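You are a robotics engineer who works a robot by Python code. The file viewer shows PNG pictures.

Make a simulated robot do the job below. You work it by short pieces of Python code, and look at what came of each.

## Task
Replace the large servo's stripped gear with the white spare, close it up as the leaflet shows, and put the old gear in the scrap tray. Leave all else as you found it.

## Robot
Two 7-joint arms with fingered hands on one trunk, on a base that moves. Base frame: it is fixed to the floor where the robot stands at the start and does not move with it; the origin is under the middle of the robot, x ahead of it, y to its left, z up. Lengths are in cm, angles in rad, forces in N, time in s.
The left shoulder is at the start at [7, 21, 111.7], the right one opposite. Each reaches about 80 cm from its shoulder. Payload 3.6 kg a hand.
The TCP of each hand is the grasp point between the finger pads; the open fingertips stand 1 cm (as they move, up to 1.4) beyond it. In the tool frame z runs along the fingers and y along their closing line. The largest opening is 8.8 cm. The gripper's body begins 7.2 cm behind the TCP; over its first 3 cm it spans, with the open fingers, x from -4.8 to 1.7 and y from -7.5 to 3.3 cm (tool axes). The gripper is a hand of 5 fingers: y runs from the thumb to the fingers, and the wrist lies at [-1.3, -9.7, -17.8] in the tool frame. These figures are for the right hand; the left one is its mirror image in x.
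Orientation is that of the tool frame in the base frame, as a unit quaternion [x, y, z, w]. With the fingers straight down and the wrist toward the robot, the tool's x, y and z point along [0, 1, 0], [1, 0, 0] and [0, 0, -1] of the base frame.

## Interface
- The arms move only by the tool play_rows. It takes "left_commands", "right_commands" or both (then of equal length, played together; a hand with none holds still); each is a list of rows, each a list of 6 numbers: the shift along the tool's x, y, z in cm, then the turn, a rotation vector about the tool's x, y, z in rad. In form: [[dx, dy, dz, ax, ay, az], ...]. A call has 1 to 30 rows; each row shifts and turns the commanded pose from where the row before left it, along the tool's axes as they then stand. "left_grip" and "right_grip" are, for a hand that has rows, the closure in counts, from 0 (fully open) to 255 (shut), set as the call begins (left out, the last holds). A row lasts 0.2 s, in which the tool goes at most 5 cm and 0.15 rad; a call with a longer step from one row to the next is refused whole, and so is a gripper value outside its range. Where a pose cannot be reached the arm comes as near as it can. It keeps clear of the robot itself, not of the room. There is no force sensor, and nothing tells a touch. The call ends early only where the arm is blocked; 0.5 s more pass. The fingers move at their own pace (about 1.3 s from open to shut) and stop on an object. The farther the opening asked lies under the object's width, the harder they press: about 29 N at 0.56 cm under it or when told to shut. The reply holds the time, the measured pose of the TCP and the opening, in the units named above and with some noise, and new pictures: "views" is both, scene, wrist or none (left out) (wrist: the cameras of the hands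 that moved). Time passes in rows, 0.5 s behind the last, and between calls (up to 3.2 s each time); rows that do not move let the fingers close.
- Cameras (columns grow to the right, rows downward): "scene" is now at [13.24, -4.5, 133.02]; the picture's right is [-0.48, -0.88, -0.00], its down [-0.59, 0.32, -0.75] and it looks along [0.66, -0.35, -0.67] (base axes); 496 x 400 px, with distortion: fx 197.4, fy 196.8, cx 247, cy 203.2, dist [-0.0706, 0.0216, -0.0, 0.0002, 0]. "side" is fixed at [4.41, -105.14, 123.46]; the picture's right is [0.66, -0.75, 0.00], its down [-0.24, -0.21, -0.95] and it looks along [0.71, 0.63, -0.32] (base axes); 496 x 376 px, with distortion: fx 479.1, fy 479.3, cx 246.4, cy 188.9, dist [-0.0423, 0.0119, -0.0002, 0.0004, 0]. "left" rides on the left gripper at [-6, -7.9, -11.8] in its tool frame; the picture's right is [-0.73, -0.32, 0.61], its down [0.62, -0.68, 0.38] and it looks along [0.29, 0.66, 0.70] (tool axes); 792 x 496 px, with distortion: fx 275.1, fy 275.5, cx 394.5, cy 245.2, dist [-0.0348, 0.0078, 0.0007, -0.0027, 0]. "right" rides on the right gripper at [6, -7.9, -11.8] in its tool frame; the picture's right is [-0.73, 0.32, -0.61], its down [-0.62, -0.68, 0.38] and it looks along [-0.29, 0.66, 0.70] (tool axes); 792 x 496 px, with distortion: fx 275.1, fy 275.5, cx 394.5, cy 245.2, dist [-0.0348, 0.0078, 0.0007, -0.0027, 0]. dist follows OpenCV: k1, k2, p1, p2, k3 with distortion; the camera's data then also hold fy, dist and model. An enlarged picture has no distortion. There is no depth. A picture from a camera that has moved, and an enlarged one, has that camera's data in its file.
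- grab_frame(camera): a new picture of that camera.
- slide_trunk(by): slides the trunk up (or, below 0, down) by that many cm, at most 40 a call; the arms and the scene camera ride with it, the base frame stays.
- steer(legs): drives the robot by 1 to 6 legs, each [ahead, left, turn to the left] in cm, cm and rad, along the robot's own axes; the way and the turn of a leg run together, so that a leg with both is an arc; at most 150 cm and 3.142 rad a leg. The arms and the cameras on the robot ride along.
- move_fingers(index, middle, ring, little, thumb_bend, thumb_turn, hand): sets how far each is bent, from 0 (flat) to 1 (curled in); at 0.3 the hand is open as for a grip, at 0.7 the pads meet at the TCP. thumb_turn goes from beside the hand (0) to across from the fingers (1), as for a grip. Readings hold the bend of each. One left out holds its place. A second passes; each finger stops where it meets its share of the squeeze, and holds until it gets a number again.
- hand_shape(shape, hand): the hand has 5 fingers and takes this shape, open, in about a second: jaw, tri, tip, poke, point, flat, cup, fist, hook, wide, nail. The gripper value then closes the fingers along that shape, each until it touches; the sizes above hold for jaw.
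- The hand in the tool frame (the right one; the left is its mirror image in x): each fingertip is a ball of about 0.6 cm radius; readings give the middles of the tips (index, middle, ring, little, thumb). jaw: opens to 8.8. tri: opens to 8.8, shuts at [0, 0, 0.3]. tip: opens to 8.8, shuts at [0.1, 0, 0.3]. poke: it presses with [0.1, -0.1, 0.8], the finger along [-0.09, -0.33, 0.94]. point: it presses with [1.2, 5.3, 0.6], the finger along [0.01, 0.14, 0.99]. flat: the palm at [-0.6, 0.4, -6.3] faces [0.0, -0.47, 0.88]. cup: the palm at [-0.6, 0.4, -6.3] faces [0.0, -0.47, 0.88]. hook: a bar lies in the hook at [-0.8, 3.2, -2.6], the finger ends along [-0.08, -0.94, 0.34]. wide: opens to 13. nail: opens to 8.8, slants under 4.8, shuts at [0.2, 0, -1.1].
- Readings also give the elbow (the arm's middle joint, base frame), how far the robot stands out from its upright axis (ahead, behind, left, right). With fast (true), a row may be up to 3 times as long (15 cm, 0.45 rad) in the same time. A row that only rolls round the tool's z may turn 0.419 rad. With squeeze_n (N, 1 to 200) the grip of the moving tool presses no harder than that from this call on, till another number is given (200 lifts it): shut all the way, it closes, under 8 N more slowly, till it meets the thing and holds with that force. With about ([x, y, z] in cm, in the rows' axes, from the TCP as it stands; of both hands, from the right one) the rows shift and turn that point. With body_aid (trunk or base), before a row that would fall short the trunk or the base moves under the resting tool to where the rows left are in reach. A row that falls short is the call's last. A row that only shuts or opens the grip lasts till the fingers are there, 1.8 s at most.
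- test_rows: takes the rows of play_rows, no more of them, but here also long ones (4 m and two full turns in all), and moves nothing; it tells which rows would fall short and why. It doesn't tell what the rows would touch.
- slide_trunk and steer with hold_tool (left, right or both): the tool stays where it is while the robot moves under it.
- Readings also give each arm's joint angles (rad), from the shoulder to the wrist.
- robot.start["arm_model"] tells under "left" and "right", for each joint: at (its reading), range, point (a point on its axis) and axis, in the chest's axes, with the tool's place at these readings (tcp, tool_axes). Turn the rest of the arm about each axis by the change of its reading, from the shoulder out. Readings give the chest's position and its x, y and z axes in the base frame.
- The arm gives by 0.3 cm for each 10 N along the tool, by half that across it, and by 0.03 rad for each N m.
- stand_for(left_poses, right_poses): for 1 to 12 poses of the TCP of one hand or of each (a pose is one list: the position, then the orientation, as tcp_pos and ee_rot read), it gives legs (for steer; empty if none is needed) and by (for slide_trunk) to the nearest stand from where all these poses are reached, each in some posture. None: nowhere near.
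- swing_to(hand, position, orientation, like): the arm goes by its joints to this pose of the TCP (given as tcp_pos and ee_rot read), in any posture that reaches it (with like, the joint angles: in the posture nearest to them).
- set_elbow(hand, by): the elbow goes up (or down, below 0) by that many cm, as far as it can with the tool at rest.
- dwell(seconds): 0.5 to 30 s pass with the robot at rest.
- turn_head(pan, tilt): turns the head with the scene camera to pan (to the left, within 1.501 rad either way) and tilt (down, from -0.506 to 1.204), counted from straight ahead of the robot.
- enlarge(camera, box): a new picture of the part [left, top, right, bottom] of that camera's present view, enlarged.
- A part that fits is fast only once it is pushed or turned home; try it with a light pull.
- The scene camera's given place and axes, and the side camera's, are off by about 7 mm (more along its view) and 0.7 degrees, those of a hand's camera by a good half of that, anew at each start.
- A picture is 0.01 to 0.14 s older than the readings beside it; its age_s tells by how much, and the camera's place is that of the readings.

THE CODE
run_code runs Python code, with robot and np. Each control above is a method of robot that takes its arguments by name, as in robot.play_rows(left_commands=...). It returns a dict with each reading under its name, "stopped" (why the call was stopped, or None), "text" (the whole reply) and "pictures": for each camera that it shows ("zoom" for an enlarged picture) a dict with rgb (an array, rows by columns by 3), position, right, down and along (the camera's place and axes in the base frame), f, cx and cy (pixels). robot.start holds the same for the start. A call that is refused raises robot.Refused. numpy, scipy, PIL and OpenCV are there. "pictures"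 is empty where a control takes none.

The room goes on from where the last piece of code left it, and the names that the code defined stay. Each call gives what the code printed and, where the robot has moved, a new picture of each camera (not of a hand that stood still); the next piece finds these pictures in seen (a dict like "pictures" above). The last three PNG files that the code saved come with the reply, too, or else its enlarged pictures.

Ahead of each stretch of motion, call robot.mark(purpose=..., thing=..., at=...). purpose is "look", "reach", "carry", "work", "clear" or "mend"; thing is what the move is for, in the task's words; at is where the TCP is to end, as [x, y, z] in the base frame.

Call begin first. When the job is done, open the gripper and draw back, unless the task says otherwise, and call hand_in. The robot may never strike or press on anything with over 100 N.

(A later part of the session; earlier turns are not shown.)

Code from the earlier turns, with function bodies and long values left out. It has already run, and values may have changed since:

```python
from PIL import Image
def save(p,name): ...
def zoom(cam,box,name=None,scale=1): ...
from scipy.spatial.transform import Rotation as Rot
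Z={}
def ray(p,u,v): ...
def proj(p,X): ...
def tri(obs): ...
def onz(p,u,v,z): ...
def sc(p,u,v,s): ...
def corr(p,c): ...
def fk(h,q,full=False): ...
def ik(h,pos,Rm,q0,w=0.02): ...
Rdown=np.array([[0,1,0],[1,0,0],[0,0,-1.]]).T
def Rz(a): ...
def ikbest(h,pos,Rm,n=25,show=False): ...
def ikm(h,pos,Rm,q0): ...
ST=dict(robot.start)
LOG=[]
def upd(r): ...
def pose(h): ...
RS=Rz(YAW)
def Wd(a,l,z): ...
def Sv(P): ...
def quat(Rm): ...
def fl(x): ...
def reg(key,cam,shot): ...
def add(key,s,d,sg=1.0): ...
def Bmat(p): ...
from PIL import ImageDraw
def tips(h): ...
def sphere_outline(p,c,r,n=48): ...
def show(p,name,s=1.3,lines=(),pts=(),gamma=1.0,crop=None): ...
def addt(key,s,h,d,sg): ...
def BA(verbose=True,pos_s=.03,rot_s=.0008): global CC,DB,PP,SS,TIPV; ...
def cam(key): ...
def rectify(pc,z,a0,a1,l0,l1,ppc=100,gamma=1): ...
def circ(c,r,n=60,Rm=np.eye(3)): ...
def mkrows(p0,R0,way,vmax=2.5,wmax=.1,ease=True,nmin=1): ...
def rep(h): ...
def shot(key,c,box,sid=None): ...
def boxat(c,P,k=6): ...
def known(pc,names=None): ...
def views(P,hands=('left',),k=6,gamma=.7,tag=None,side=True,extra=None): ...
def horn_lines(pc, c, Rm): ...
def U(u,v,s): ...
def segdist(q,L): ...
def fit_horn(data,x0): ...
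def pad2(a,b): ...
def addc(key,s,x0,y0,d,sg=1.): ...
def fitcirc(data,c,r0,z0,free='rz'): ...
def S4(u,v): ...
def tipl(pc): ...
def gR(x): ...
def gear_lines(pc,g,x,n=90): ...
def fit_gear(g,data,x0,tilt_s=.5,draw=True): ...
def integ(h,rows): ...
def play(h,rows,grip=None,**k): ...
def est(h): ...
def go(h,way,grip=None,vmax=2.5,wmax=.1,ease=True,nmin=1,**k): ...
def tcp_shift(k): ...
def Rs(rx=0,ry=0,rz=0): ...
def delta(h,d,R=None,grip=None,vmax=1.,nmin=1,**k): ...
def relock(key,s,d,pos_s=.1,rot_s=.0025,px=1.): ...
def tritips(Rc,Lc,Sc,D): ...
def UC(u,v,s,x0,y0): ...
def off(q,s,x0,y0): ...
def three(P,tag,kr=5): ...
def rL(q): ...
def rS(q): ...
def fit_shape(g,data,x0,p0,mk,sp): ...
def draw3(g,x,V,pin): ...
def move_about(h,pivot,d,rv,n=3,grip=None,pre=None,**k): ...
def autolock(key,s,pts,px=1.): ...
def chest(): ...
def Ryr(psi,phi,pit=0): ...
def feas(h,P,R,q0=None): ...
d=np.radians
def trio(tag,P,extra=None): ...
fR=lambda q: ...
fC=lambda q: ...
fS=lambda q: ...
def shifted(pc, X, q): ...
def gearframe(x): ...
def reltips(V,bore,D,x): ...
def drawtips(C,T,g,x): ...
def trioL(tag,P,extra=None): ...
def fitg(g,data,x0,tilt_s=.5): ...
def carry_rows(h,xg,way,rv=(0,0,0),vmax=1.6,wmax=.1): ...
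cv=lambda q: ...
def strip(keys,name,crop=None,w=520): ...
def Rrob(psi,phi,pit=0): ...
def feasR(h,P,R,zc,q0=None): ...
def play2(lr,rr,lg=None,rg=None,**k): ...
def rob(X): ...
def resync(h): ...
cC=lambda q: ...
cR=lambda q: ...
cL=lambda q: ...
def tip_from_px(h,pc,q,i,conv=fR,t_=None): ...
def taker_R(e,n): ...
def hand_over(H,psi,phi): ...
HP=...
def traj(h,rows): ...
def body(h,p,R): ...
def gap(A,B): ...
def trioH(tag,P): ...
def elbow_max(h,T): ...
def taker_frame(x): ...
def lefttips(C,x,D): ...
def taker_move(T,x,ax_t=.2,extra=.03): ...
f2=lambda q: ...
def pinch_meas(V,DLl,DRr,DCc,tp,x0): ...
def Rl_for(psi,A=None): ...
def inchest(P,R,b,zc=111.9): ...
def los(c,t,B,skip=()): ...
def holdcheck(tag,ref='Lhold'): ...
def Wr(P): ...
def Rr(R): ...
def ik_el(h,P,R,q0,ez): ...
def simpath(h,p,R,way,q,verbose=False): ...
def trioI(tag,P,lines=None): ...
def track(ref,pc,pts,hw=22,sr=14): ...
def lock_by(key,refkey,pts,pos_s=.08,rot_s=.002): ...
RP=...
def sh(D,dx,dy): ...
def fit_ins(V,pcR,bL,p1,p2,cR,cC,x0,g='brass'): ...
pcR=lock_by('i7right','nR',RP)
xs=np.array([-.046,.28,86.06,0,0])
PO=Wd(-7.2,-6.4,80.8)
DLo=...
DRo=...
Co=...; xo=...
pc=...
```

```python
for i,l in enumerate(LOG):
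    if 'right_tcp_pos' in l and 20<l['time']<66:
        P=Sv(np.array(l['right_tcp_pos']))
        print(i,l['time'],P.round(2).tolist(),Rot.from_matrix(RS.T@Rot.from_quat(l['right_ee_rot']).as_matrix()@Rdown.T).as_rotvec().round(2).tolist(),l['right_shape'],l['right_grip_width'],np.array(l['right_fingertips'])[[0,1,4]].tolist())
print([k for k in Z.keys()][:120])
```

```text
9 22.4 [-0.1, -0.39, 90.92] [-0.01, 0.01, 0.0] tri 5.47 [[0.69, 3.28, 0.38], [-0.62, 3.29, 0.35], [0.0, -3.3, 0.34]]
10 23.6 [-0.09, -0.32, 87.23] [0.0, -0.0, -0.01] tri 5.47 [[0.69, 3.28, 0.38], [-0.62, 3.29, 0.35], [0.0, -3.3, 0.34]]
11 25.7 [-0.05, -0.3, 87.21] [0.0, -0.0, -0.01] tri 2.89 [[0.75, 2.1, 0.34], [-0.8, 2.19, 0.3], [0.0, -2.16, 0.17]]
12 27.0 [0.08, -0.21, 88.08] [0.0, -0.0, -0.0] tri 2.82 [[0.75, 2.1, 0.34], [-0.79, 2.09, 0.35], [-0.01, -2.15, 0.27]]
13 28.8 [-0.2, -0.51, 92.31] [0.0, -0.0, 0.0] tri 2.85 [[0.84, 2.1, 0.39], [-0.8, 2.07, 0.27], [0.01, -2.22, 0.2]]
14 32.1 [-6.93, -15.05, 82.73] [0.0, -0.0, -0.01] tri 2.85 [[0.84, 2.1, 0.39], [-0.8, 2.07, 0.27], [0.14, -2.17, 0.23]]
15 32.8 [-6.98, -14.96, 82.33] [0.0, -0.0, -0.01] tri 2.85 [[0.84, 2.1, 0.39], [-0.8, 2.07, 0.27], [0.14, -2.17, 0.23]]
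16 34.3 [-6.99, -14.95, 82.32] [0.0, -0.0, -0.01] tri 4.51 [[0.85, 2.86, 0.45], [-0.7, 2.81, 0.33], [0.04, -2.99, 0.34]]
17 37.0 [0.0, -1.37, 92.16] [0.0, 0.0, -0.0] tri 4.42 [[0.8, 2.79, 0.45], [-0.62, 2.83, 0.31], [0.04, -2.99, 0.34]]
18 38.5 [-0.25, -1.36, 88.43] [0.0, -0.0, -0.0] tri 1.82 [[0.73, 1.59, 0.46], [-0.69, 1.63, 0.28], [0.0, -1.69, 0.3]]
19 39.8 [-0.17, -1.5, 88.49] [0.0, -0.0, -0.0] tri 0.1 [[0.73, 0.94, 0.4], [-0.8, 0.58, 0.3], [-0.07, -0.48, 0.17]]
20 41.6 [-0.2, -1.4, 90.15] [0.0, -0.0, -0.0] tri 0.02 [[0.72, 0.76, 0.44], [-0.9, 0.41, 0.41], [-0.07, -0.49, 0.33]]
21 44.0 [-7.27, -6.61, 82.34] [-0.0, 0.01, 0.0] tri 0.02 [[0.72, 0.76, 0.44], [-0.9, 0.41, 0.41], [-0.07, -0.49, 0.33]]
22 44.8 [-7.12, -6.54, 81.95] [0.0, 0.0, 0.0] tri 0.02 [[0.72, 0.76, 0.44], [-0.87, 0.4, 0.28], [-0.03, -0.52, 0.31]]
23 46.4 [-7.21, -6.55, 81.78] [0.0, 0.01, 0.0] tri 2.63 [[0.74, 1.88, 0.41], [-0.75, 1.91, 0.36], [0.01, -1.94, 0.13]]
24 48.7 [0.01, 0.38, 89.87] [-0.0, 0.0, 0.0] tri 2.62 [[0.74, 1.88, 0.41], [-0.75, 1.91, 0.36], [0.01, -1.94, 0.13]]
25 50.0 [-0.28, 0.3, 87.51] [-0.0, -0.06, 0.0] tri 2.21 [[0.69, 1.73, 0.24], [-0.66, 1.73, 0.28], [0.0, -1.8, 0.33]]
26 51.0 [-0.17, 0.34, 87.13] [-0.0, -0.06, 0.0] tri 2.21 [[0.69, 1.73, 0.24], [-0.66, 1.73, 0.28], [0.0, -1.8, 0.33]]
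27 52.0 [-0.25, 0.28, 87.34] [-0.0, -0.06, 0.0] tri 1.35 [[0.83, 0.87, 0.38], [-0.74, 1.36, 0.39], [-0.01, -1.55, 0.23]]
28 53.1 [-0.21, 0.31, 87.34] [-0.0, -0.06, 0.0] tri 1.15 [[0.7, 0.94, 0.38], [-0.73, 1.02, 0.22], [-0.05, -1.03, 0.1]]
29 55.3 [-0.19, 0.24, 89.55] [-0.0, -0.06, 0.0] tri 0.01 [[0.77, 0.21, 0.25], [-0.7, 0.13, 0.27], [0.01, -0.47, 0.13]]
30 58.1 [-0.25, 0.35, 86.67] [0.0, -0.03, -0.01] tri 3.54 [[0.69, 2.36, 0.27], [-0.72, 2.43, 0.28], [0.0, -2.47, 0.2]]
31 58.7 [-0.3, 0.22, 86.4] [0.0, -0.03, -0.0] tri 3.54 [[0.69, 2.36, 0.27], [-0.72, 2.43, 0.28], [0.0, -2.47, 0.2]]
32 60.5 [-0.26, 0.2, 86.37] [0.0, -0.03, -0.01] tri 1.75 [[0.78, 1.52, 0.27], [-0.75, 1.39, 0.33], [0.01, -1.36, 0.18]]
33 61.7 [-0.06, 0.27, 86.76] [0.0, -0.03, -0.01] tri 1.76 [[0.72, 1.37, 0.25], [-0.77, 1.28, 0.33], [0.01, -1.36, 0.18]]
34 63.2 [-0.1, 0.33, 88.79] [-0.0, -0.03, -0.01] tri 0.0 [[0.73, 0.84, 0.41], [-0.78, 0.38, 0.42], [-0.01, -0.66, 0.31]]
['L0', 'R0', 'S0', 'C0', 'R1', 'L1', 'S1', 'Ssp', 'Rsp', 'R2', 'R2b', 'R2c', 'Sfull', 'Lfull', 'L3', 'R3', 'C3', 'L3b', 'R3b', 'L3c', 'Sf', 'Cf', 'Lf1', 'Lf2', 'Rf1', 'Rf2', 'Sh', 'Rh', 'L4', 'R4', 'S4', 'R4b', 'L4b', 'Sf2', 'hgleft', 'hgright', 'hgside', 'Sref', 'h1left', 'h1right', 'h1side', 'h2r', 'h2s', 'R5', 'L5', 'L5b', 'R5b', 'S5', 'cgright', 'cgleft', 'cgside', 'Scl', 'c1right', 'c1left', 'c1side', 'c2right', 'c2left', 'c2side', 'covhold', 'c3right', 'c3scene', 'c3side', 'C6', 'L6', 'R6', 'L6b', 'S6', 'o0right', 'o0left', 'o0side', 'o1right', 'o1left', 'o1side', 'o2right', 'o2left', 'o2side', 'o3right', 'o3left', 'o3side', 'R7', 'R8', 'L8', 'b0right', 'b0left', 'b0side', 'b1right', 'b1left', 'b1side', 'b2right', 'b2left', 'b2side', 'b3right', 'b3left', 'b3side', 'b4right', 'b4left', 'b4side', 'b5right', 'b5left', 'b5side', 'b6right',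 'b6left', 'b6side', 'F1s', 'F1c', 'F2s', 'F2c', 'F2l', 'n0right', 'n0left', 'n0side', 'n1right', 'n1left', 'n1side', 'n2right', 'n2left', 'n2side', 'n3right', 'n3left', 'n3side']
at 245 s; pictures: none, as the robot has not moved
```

```python
def sheet(keys,name,w=400):
    ims=[]
    for k in keys:
        a=np.asarray(Z[k]['rgb']).astype(float);a=(255*(a/255)**.65).astype(np.uint8);im=Image.fromarray(a);im=im.resize((w,int(im.height*w/im.width)),Image.LANCZOS);ImageDraw.Draw(im).text((4,4),k,fill=(255,255,0));ims.append(im)
    n=3;h=max(i.height for i in ims);S=Image.new('RGB',(w*n,h*((len(ims)+n-1)//n)))
    for i,im in enumerate(ims): S.paste(im,((i%n)*w,(i//n)*h))
    S.save(name)
sheet(['o1right','o1left','o1side','o2right','o2left','o2side','o3right','o3left','o3side'],'a.png',480)
for i,l in enumerate(LOG):
    if 'right_tcp_pos' in l and 66<l['time']<112:
        P=Sv(np.array(l['right_tcp_pos']))
        print(i,l['time'],P.round(2).tolist(),Rot.from_matrix(RS.T@Rot.from_quat(l['right_ee_rot']).as_matrix()@Rdown.T).as_rotvec().round(2).tolist(),l['right_shape'],l['right_grip_width'],np.array(l['right_fingertips'])[[0,1,4]].tolist())
```

```text
35 67.9 [-0.03, -1.39, 85.94] [0.0, -0.0, -0.0] tri 3.65 [[0.82, 2.4, 0.31], [-0.67, 2.38, 0.3], [-0.02, -2.48, 0.21]]
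36 69.6 [-0.02, -1.41, 85.98] [0.0, -0.0, -0.0] tri 1.7 [[0.86, 1.4, 0.42], [-0.69, 1.41, 0.39], [0.03, -1.65, 0.18]]
37 71.4 [-0.01, -1.35, 87.39] [0.0, -0.0, -0.0] tri 1.63 [[0.67, 1.39, 0.38], [-0.69, 1.41, 0.39], [-0.02, -1.64, 0.24]]
38 73.1 [-0.02, -1.4, 89.1] [0.0, -0.0, -0.0] tri 0.02 [[0.75, 0.28, 0.43], [-0.72, 0.29, 0.26], [0.03, -0.56, 0.33]]
39 76.4 [-0.09, -1.52, 85.75] [0.0, -0.04, 0.0] tri 3.58 [[0.73, 2.44, 0.3], [-0.7, 2.44, 0.3], [-0.09, -2.52, 0.24]]
40 78.0 [-0.08, -1.55, 85.76] [0.0, -0.03, 0.0] tri 1.64 [[0.74, 1.44, 0.46], [-0.73, 1.44, 0.32], [0.04, -1.58, 0.28]]
41 79.7 [0.01, -1.37, 87.41] [0.0, -0.03, 0.0] tri 1.67 [[0.73, 1.37, 0.35], [-0.73, 1.44, 0.32], [0.04, -1.58, 0.28]]
42 81.5 [-0.2, -1.35, 89.1] [-0.0, -0.04, 0.0] tri 1.67 [[0.73, 1.37, 0.35], [-0.71, 1.34, 0.33], [0.04, -1.58, 0.28]]
43 85.4 [19.4, 1.17, 83.52] [-0.0, -0.03, 0.0] tri 1.63 [[0.78, 1.39, 0.26], [-0.79, 1.41, 0.38], [0.04, -1.65, 0.38]]
44 86.6 [19.29, 1.23, 82.03] [-0.0, -0.03, 0.0] tri 1.63 [[0.78, 1.39, 0.26], [-0.79, 1.41, 0.38], [0.04, -1.65, 0.38]]
45 88.3 [19.31, 1.23, 82.03] [-0.0, -0.03, 0.0] tri 2.76 [[0.81, 2.0, 0.33], [-0.86, 2.03, 0.39], [-0.02, -2.08, 0.38]]
46 93.0 [-1.03, -14.99, 83.81] [-0.0, -0.02, 0.0] tri 2.93 [[0.8, 2.16, 0.33], [-0.75, 2.29, 0.4], [-0.07, -2.14, 0.24]]
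47 94.6 [-1.03, -14.75, 81.63] [-0.0, -0.02, 0.0] tri 2.98 [[0.8, 2.16, 0.33], [-0.75, 2.29, 0.4], [0.01, -2.16, 0.34]]
48 95.9 [-0.99, -14.77, 81.6] [-0.0, -0.02, 0.0] tri 1.7 [[0.74, 1.33, 0.41], [-0.79, 1.41, 0.32], [-0.01, -1.65, 0.26]]
49 97.2 [-1.04, -14.63, 82.6] [-0.01, -0.02, 0.0] tri 1.56 [[0.78, 1.28, 0.3], [-0.82, 1.4, 0.42], [-0.01, -1.57, 0.34]]
50 98.6 [-1.0, -14.62, 83.87] [-0.01, -0.02, 0.0] tri 1.64 [[0.89, 1.23, 0.32], [-0.82, 1.4, 0.42], [-0.12, -1.72, 0.24]]
51 102.1 [0.09, -1.44, 88.88] [0.0, -0.03, 0.0] tri 1.54 [[0.72, 1.28, 0.3], [-0.82, 1.4, 0.42], [-0.09, -1.72, 0.32]]
52 103.3 [0.08, -1.4, 88.42] [-0.05, -0.0, 0.0] tri 1.48 [[0.78, 1.32, 0.39], [-0.82, 1.4, 0.42], [0.13, -1.6, 0.29]]
53 104.0 [0.06, -1.36, 88.42] [-0.02, -0.01, -0.0] tri 1.56 [[0.78, 1.32, 0.39], [-0.82, 1.4, 0.42], [-0.01, -1.7, 0.14]]
54 105.0 [0.05, -1.28, 87.82] [-0.02, -0.01, 0.0] tri 1.57 [[0.78, 1.32, 0.39], [-0.82, 1.4, 0.42], [-0.06, -1.61, 0.18]]
55 106.6 [0.01, -1.21, 86.6] [-0.02, -0.01, 0.0] tri 1.55 [[0.78, 1.32, 0.39], [-0.82, 1.4, 0.42], [-0.01, -1.67, 0.17]]
56 107.5 [0.14, -1.37, 86.05] [-0.02, -0.01, 0.0] tri 1.56 [[0.78, 1.32, 0.39], [-0.85, 1.29, 0.43], [-0.01, -1.67, 0.17]]
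57 109.4 [0.14, -1.4, 86.06] [-0.02, -0.01, 0.0] tri 3.14 [[0.81, 2.3, 0.44], [-0.76, 2.09, 0.4], [-0.03, -2.24, 0.31]]
at 245 s; pictures: a.png
```

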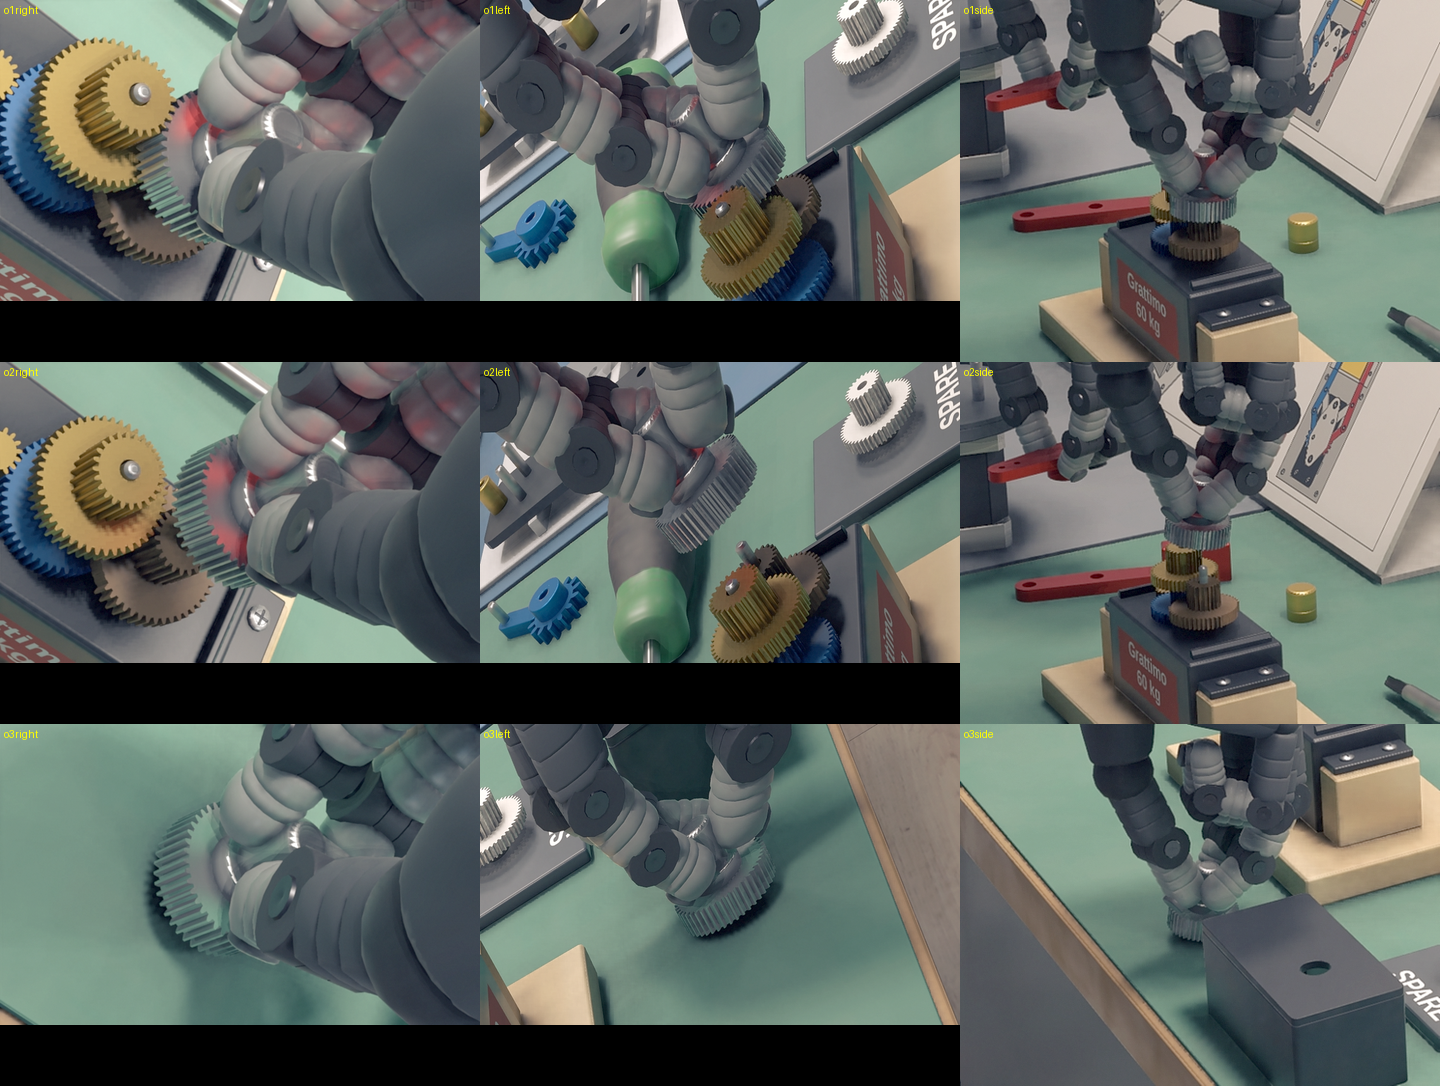

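```python
p,R=est('left');q0=np.array(ST['left_joint angles'])
for yawf,pit in ((0,0),(-20,0),(-30,0),(0,-.15),(-20,-.15)):
    Rf=Ryr(d(yawf),0,pit)
    way=[(p+[0,0,3.5],R),(Wd(-3,-2,94),Ryr(d(-35),d(50))),(Wd(-6,-5.5,92),Ryr(d((yawf-30)/2),d(12),pit)),(Wd(-6.8,-6.5,85),Rf)]
    rows=mkrows(p,R,way,vmax=2.5,wmax=.12)
    print(yawf,pit,len(rows),robot.test_rows(left_commands=rows)['text'].split('\n')[0])
    print(simpath('left',p,R,way,q0))
c,A=chest()
for yawf in (0,-20):
  for P in (Wd(-6.8,-6.5,81.8),Wd(0,-1.4,89),Wd(-7,-15,82.3),Wd(0,10.9,81)):
    q,e,m=ikm('left',A.T@(P-c),A.T@Ryr(d(yawf),0),np.array([1.87,.1,-2.05,1.7,1.1,-1.14,1.79]));print(yawf,Sv(P),q.round(2),round(e,2),round(m,2),Sv(c+A@fk('left',q,True)[2][3]).round(0))
```

```text
0 0 20 left hand would fall short: row 8, 9, 10, 11, 12, 13, 14, 15 (row 8: the arm would meet the robot's body; short by 0.6 cm and 0.087 rad; another posture of the arm reaches the last pose; with body_aid the robot looks for a place from which the rows are in reach)
(array([ 0.036, -0.401, -0.395,  2.072, -0.359, -1.414, -0.119]), np.float64(5.551115123125783e-17), np.float64(6.441928428094194))
-20 0 20 left hand would fall short: row 8, 9, 10, 11, 12, 13, 14, 15 (row 8: the arm would meet the robot's body; short by 0.4 cm and 0.052 rad; another posture of the arm reaches the last pose; with body_aid the robot looks for a place from which the rows are in reach)
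(array([ 0.046, -0.401, -0.308,  2.067, -0.121, -1.414, -0.465]), np.float64(5.551115123125783e-17), np.float64(6.418273511602013))
-30 0 20 left hand would fall short: row 8, 9, 10, 11, 12, 13, 14, 15 (row 8: the arm would meet the robot's body; short by 0.4 cm and 0.052 rad; another posture of the arm reaches the last pose; with body_aid the robot looks for a place from which the rows are in reach)
(array([ 0.051, -0.401, -0.273,  2.051, -0.019, -1.414, -0.628]), np.float64(5.551115123125783e-17), np.float64(6.889739084273311))
0 -0.15 20 left hand would fall short: row 8, 9, 10, 11, 12, 13, 14, 15 (row 8: the arm would meet the robot's body; short by 0.6 cm and 0.07 rad; another posture of the arm reaches the last pose; with body_aid the robot looks for a place from which the rows are in reach)
(array([ 0.03 , -0.401, -0.397,  2.113, -0.342, -1.414, -0.135]), np.float64(5.551115123125783e-17), np.float64(3.8475155803260144))
-20 -0.15 20 left hand would fall short: row 8, 9, 10, 11, 12, 13, 14, 15 (row 8: the arm would meet the robot's body; short by 0.5 cm and 0.052 rad; another posture of the arm reaches the last pose; with body_aid the robot looks for a place from which the rows are in reach)
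(array([ 0.037, -0.401, -0.273,  2.11 , -0.033, -1.414, -0.503]), np.float64(5.551115123125783e-17), np.float64(4.2926350976551815))
0 [-6.8 -6.5 81.8] [ 1.63  0.35 -2.03  1.98  0.72 -1.1   1.66] 0.0 0.31 [-25.  20. 112.]
0 [-0.  -1.4 89. ] [ 1.71  0.45 -1.89  1.79  1.   -1.02  1.28] 0.0 0.4 [-27.  22. 114.]
0 [ -7.  -15.   82.3] [ 1.72  0.05 -2.08  1.88  0.84 -1.12  1.85] 0.0 0.3 [-22.  11. 115.]
0 [ 0.  10.9 81. ] [ 1.31  0.73 -1.61  1.68  0.86 -0.91  0.88] 0.0 0.5 [-34.  28. 105.]
-20 [-6.8 -6.5 81.8] [ 1.41  0.51 -1.78  1.97  0.75 -0.98  1.08] 0.0 0.43 [-29.  23. 106.]
-20 [-0.  -1.4 89. ] [ 1.55  0.54 -1.69  1.75  1.12 -0.92  0.73] 0.0 0.49 [-29.  24. 111.]
-20 [ -7.  -15.   82.3] [ 1.52  0.23 -1.89  1.89  0.76 -1.02  1.33] 0.0 0.39 [-23.  16. 109.]
-20 [ 0.  10.9 81. ] [ 1.21  0.75 -1.46  1.59  1.15 -0.81  0.26] 0.0 0.6 [-35.  28. 103.]
at 245 s; pictures: scene, side
```

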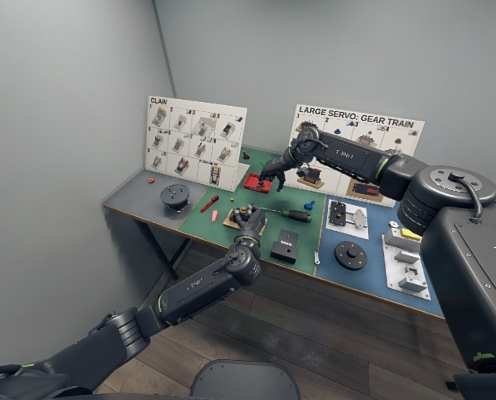

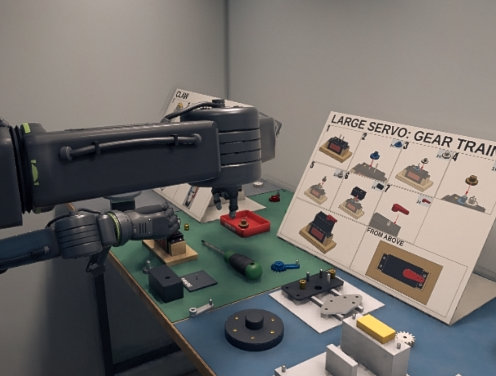

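```python
c,A=chest();BR=body('right',*pose('right'))
p,R=est('left')
def swingsim(qa,qb):
    for s in np.linspace(0,1,9):
        q=qa+s*(qb-qa);pp,RR,Pj=fk('left',q,True);pp=c+A@pp;RR=A@RR;B=body('left',pp,RR);Bs=Sv(B)
        print(' ',round(s,2),Sv(pp).round(1),'elbow',Sv(c+A@Pj[3]).round(0),'low',(Bs[:,2]-HP[:,3]).min().round(1),'gap',round(gap(B,BR),1))
for up,Pt,yw in (([0,0,5],(-6.9,-6.5,90),-15),([-3,0,6],(-6.9,-6.5,90),-15),([-4,0,7],(-6.9,-6.5,92),-15)):
    qa,_,_=simpath('left',p,R,[(p+RS@np.array(up,float),R)],q0)
    qb,e,m=ikm('left',A.T@(Wd(*Pt)-c),A.T@Ryr(d(yw),0),np.array([1.6,.4,-1.9,1.9,.9,-1.,1.3]));print(up,qa.round(2),qb.round(2),m)
    swingsim(qa,qb)
```

```text
[0, 0, 5] [ 0.45  0.24 -0.95  1.99 -0.68 -1.15 -0.47] [ 1.74  0.48 -1.88  2.06  0.97 -1.    1.24] 0.41107995450915036
  0.0 [-0.2  0.1 92.1] elbow [-39.  12.  85.] low 84.8 gap 6.8
  0.12 [ 1.1 -4.8 93.1] elbow [-35.  14.  88.] low 86.7 gap 3.8
  0.25 [ 1.3 -8.9 93.3] elbow [-32.  16.  91.] low 88.4 gap 1.8
  0.38 [  0.5 -11.8  92.8] elbow [-30.  17.  94.] low 89.9 gap 1.8
  0.5 [ -0.8 -13.1  91.8] elbow [-28.  19.  98.] low 90.1 gap 2.5
  0.62 [ -2.4 -13.   90.7] elbow [-27.  20. 103.] low 89.1 gap 3.5
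  0.75 [ -4.  -11.6  89.9] elbow [-27.  21. 107.] low 88.3 gap 4.9
  0.88 [-5.5 -9.3 89.6] elbow [-27.  22. 111.] low 88.3 gap 6.2
  1.0 [-6.9 -6.5 90. ] elbow [-28.  23. 115.] low 89.0 gap 7.4
[-3, 0, 6] [ 0.41  0.27 -0.96  2.12 -0.69 -1.21 -0.51] [ 1.74  0.48 -1.88  2.06  0.97 -1.    1.24] 0.41107995450915036
  0.0 [-3.2  0.1 93.1] elbow [-40.  13.  84.] low 85.8 gap 9.2
  0.12 [-1.6 -4.9 93.6] elbow [-36.  15.  87.] low 87.3 gap 5.4
  0.25 [-1.2 -9.2 93.5] elbow [-33.  16.  90.] low 88.6 gap 3.9
  0.38 [ -1.7 -12.1  92.7] elbow [-31.  18.  94.] low 89.8 gap 3.9
  0.5 [ -2.7 -13.4  91.4] elbow [-29.  19.  98.] low 89.8 gap 4.4
  0.62 [ -3.9 -13.2  90.2] elbow [-27.  20. 102.] low 88.6 gap 5.1
  0.75 [ -5.1 -11.7  89.4] elbow [-27.  21. 107.] low 87.9 gap 5.9
  0.88 [-6.1 -9.4 89.3] elbow [-27.  22. 111.] low 88.0 gap 6.7
  1.0 [-6.9 -6.5 90. ] elbow [-28.  23. 115.] low 89.0 gap 7.4
[-4, 0, 7] [ 0.4   0.27 -0.96  2.17 -0.68 -1.25 -0.54] [ 1.81  0.49 -1.88  2.06  1.04 -1.    1.23] 0.4158711108653882
  0.0 [-4.2  0.1 94.1] elbow [-40.  13.  84.] low 86.8 gap 9.4
  0.12 [-2.5 -5.1 94.7] elbow [-36.  15.  87.] low 88.3 gap 5.4
  0.25 [-2.  -9.5 94.5] elbow [-33.  16.  90.] low 89.6 gap 4.1
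  0.38 [ -2.4 -12.4  93.7] elbow [-30.  18.  94.] low 90.8 gap 4.5
  0.5 [ -3.3 -13.7  92.5] elbow [-28.  19.  99.] low 90.9 gap 4.7
  0.62 [ -4.4 -13.4  91.3] elbow [-27.  21. 103.] low 89.8 gap 5.0
  0.75 [ -5.4 -11.8  90.7] elbow [-27.  21. 108.] low 89.3 gap 5.7
  0.88 [-6.3 -9.3 90.9] elbow [-27.  22. 113.] low 89.6 gap 6.5
  1.0 [-6.9 -6.5 92. ] elbow [-28.  23. 117.] low 91.0 gap 7.0
at 245 s; pictures: none, as the robot has not moved
```

```python
p,R=est('left')
robot.mark(purpose='clear',thing='brass gear',at=fl(p+RS@np.array([-3,0,6.])))
go('left',[(p+[0,0,2.2],R),(p+RS@np.array([-3,0,6.]),R)],vmax=1.8)
Pt=Wd(-7.,-6.5,90);Rt=Ryr(d(-10),0);c,A=chest()
qb,e,m=ikm('left',A.T@(Pt-c),A.T@Rt,np.array([1.6,.4,-1.9,1.9,.9,-1.,1.3]));print(qb,m)
robot.mark(purpose='reach',thing='output gear',at=fl(Wd(-6.95,-6.5,81.8)))
r=upd(robot.swing_to(hand='left',position=fl(Pt),orientation=[float(x) for x in Rot.from_matrix(Rt).as_quat()],like=[float(x) for x in qb]));resync('left');rep('left');rep('right')
r=upd(robot.hand_shape(shape='tri',hand='left'));rep('left')
pc=shot('sR','right',boxat('right',PP['pin1']+[0,0,-2],3.5));pc=lock_by('sR','nR',RP);show(pc,'a.png',1.3,gamma=.7,pts=known(pc))
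pc=shot('sL','left',boxat('left',Wd(-4,-4,83),2.5));show(pc,'b.png',1.3,gamma=.7,pts=known(pc),lines=gear_lines(pc,'out',np.array([-6.96,-6.48,79.87,0,0])).values())
```

```text
left t 246.7 tcp [-3.158  0.17  93.19 ] rot [ 1.377 -0.511 -0.562] w 3.1 q [0.398, 0.262, -0.949, 2.129, -0.693, -1.22, -0.518]
   tips [[0.02, 2.21, 0.36], [0.63, -0.32, -4.08], [2.04, -0.59, -4.75], [3.02, -0.69, -5.18], [0.03, -2.29, 0.22]] [0.54, 0.93, 0.95, 0.97, 0.55, 1.0]
   tipsS [[-1.23, -0.97, 93.19], [-5.96, -2.66, 94.33], [-4.77, 1.81, 93.17]]
   meas-cmd [ 0.214  0.092 -0.087 -0.002  0.002  0.001] mean [ 0.176  0.067 -0.233  0.001 -0.001 -0.005]
[ 1.796  0.449 -1.932  2.065  0.957 -1.027  1.385] 0.38696441021587114
left t 249.2 tcp [-6.952 -6.482 89.99 ] rot [ 0.     0.    -0.174] w 3.14 q [1.745, 0.473, -1.874, 2.084, 0.939, -1.077, 1.358]
   tips [[0.02, 2.21, 0.36], [0.63, -0.32, -4.08], [2.04, -0.59, -4.75], [3.02, -0.69, -5.18], [0.03, -2.29, 0.22]] [0.54, 0.93, 0.95, 0.97, 0.55, 1.0]
   tipsS [[-4.77, -6.84, 89.63], [-7.16, -5.81, 94.07], [-9.2, -6.06, 89.77]]
right t 249.2 tcp [10.894 -4.89  88.42 ] rot [-0.002  0.004  1.572] w 3.97 q [1.567, 0.363, -1.758, 0.998, -1.007, 0.922, 2.311]
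   tips [[-0.03, 2.68, 0.31], [-0.74, -0.33, -3.91], [-2.12, -0.61, -4.7], [-2.99, -0.73, -5.17], [-0.01, -2.68, 0.3]] [0.52, 0.93, 0.95, 0.96, 0.52, 1.0]
   tipsS [[10.92, -2.21, 88.1], [11.64, -5.2, 92.33], [10.91, -7.57, 88.13]]
left t 250.1 tcp [-6.968 -6.497 90.01 ] rot [-0.     0.003 -0.171] w 8.44 q [1.745, 0.473, -1.873, 2.086, 0.937, -1.08, 1.363]
   tips [[-0.7, 4.8, 0.29], [0.71, 4.33, 0.44], [2.04, -0.59, -4.75], [3.02, -0.69, -5.18], [0.02, -4.94, 0.03]] [0.31, 0.35, 0.95, 0.97, 0.33, 0.98]
   tipsS [[-2.36, -8.0, 89.71], [-2.58, -6.54, 89.56], [-11.83, -5.64, 89.99]]
sR ['brd', 'hole', 'deck', 'hub', 'blk'] res px [ 0.   0.1  0.2  0.1 -0.1 -0.   0.1 -0.2 -0.1 -0. ] dx [-0.084  0.009 -0.065 -0.     0.     0.001]
at 250 s; pictures: scene, left, side, a.png, b.png
```

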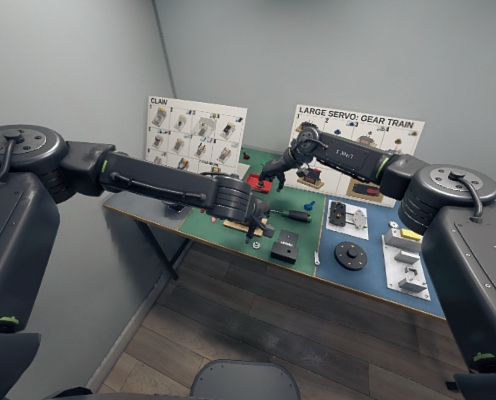

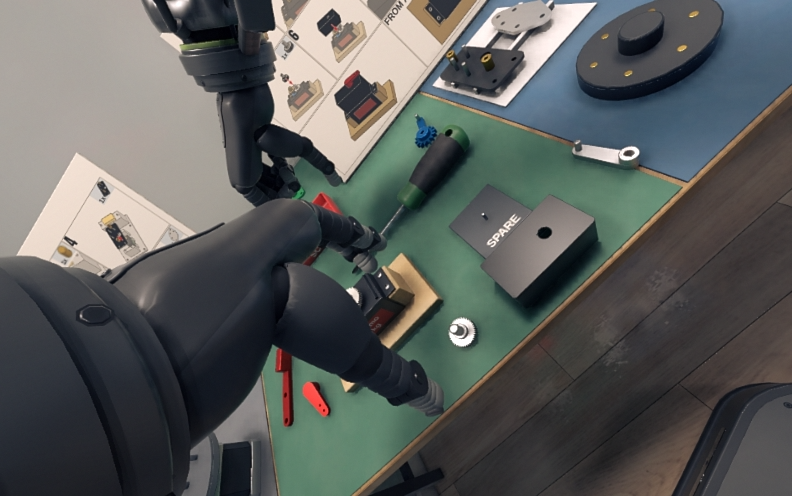

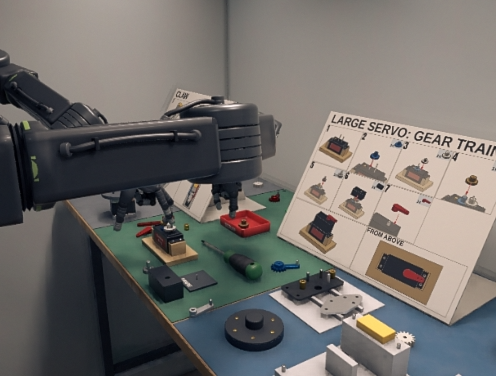

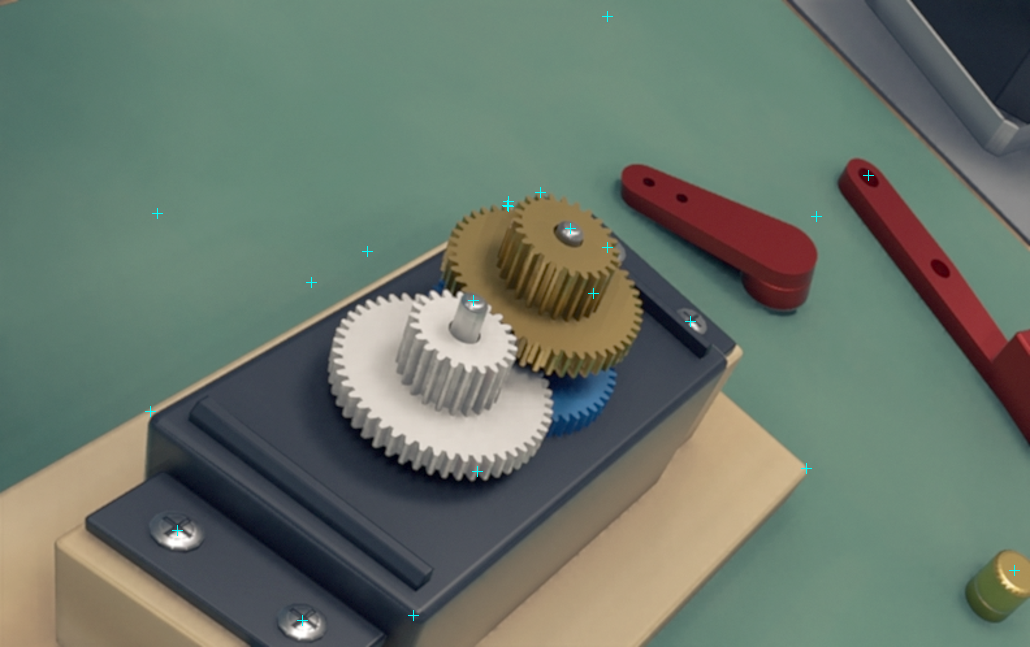

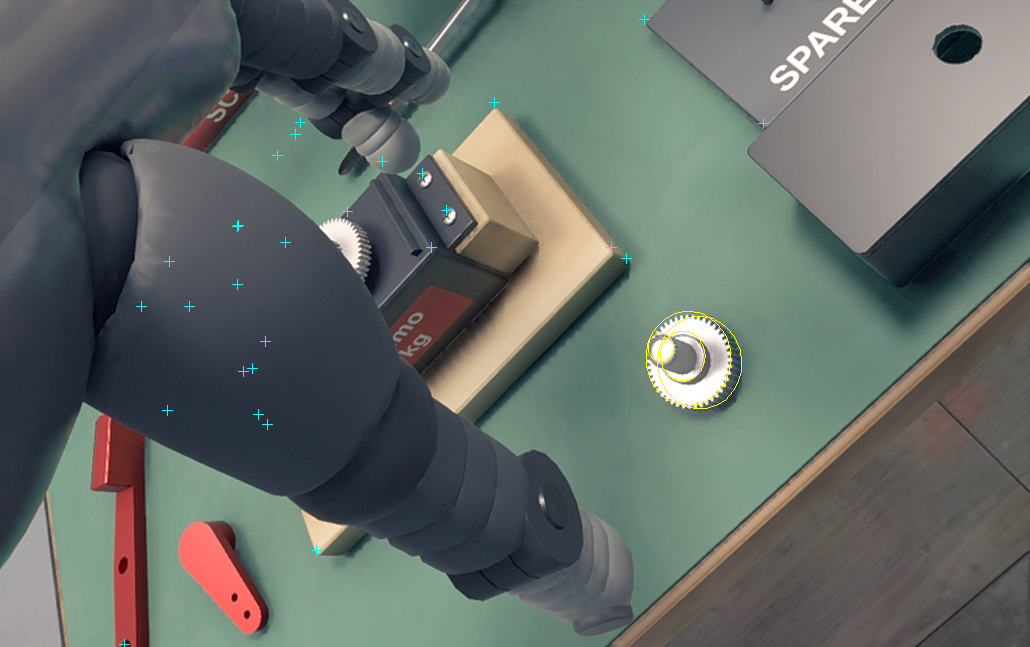

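```python
Rt=Ryr(d(-10),0);XO=np.array([-6.96,-6.48,79.87,0,0])
PG=Wd(*XO[:3])+[0,0,1.92]-Rt[:,1]*.25
go('left',[(PG+[0,0,.45],Rt)],grip=190,vmax=1.2)
def trioO(tag,P,lines=None,kr=5):
    o={}
    o['left']=pc=shot(tag+'left','left',boxat('left',P,6));show(pc,'a.png',1.3,gamma=.7,lines=lines(pc) if lines else ())
    o['right']=shot(tag+'right','right',boxat('right',P,kr));SS[tag+'right']=SS['sR'].copy();o['right']=pc=cam(tag+'right');show(pc,'b.png',1.3,gamma=.6,lines=lines(pc) if lines else ())
    o['side']=pc=shot(tag+'side','side',boxat('side',P,6));show(pc,'c.png',5,gamma=.6,crop=(150,110,350,260),lines=lines(pc) if lines else ())
    return o
V=trioO('g1',Wd(*XO[:3])+[0,0,1.3],lambda pc:list(gear_lines(pc,'out',XO).values())+[sphere_outline(pc,t,r_) for t,r_ in zip(tips('left')[[0,1,4]],(.57,.57,.68))])
```

```text
left t 252.4 tcp [-7.327 -6.399 82.25 ] rot [ 0.001  0.002 -0.171] w 2.31 q [1.597, 0.449, -1.958, 2.039, 0.726, -1.037, 1.44]
   tips [[-0.75, 1.68, 0.33], [0.8, 1.69, 0.36], [2.04, -0.59, -4.75], [3.12, -0.71, -5.23], [-0.07, -1.77, 0.23]] [0.6, 0.6, 0.95, 0.97, 0.59, 1.0]
   tipsS [[-5.8, -7.42, 81.92], [-5.53, -5.9, 81.89], [-9.08, -6.17, 82.02]]
   meas-cmd [-0.121  0.038  0.01   0.001  0.001  0.003] mean [-0.06   0.019  0.005  0.001  0.001  0.002]
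at 252 s; pictures: scene, left, side, a.png, b.png, c.png
```

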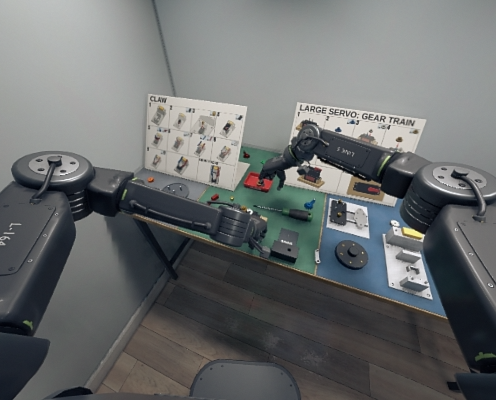

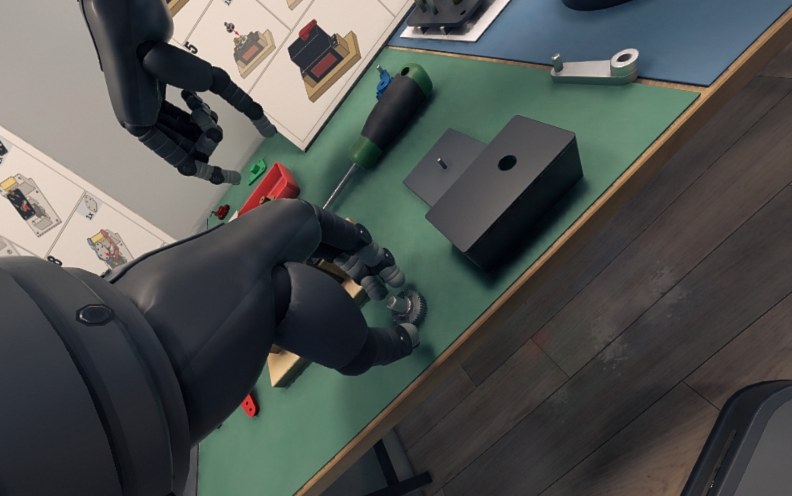

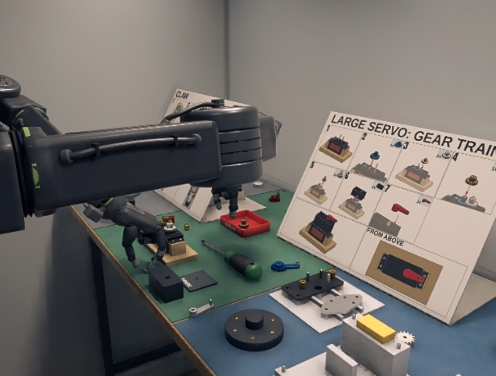

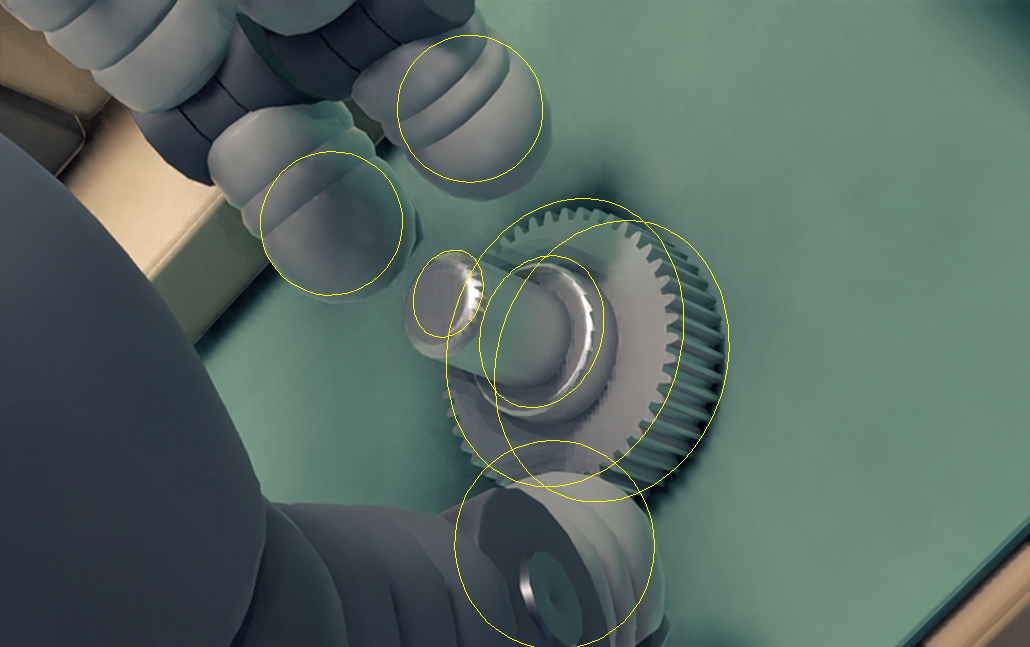

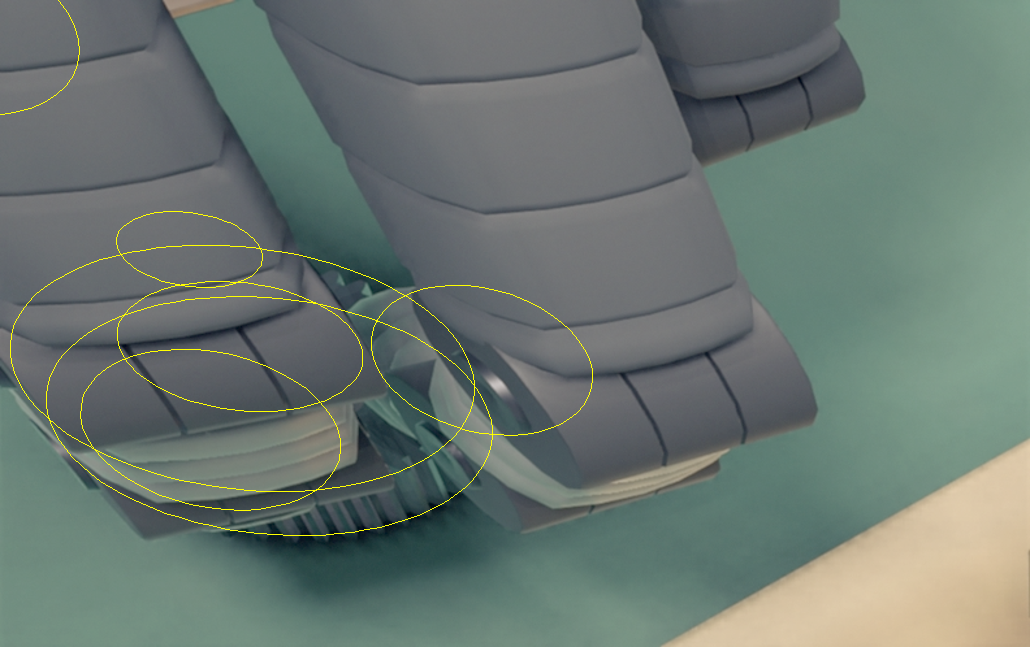

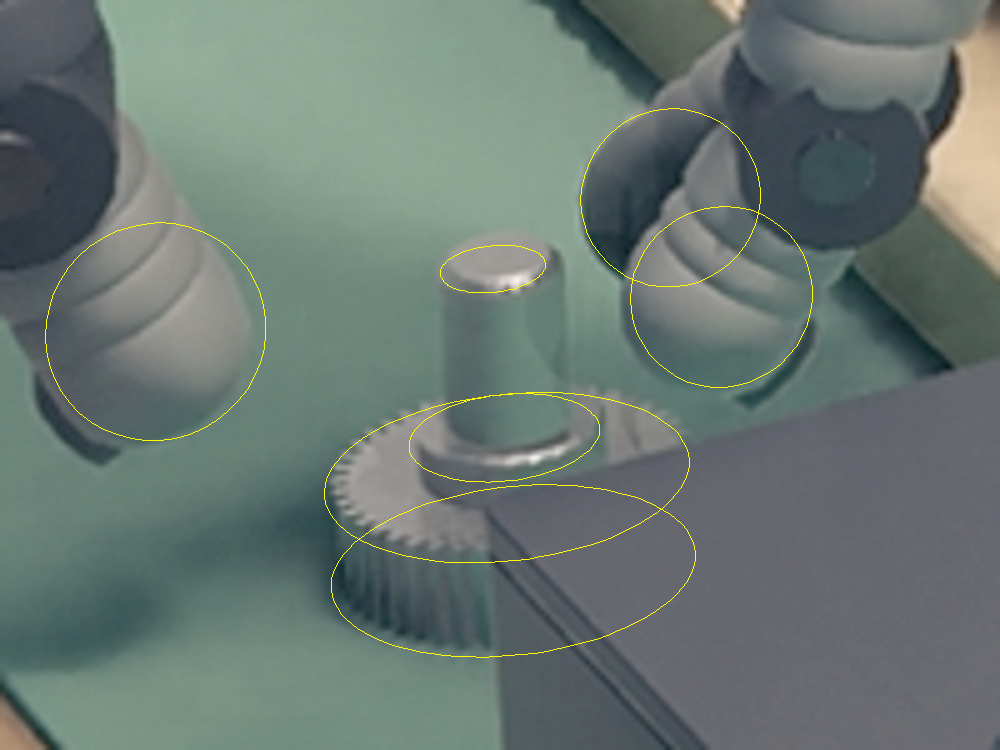

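```python
def rel_tips(V,top,tp,Xtop,convs=(fR,fS),keys=('left','side')):
    C=[shifted(V[k],Xtop,f(q)) for k,f,q in zip(keys,convs,top)];p,R=pose('left');o={}
    for n,qs in tp.items():
        X,er=tri([(c_,)+tuple(f(q)) for c_,f,q in zip(C,convs,qs)]);o[n]=X-Xtop;print(n,'tool xy, up',((X-Xtop)@R*[1,1,-1]).round(2),er.round(2))
    return o
Xtop=Wd(*XO[:3])+[0,0,2.14]
o=rel_tips(V,[(441,299),(500,259)],{'index':[(478,125),(713,302)],'middle':[(342,230),(668,200)],'thumb':[(560,577),(150,340)]},Xtop)
p,R=pose('left');print(((tips('left')[[0,1,4]]-Xtop)@R*[1,1,-1]).round(2))
```

```text
index tool xy, up [-0.77  1.19 -0.17] [0. 0.]
middle tool xy, up [ 0.69  1.22 -0.15] [0.01 0.01]
thumb tool xy, up [ 0.03 -2.25 -0.17] [0.03 0.03]
[[-0.73  1.3  -0.09]
 [ 0.82  1.31 -0.12]
 [-0.05 -2.15  0.01]]
at 252 s; pictures: none, as the robot has not moved
```

```python
p,R=est('left');dv=(R[:,1]*.25+R[:,0]*.02)@RS+[0,0,-.36]
delta('left',dv,nmin=2)
V=trioO('g2',Wd(*XO[:3])+[0,0,1.3])
```

```text
left t 253.1 tcp [-7.062 -6.346 81.87 ] rot [-0.     0.003 -0.171] w 2.31 q [1.588, 0.445, -1.96, 2.025, 0.721, -1.028, 1.436]
   tips [[-0.75, 1.68, 0.33], [0.8, 1.69, 0.36], [2.04, -0.59, -4.75], [3.12, -0.71, -5.23], [-0.07, -1.77, 0.23]] [0.6, 0.6, 0.95, 0.97, 0.59, 1.0]
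   tipsS [[-5.53, -7.37, 81.54], [-5.26, -5.85, 81.5], [-8.82, -6.11, 81.64]]
   meas-cmd [-0.105  0.114 -0.01  -0.     0.003  0.003] mean [-0.075  0.051  0.     0.     0.001  0.002]
at 253 s; pictures: scene, left, side, a.png, b.png, c.png
```

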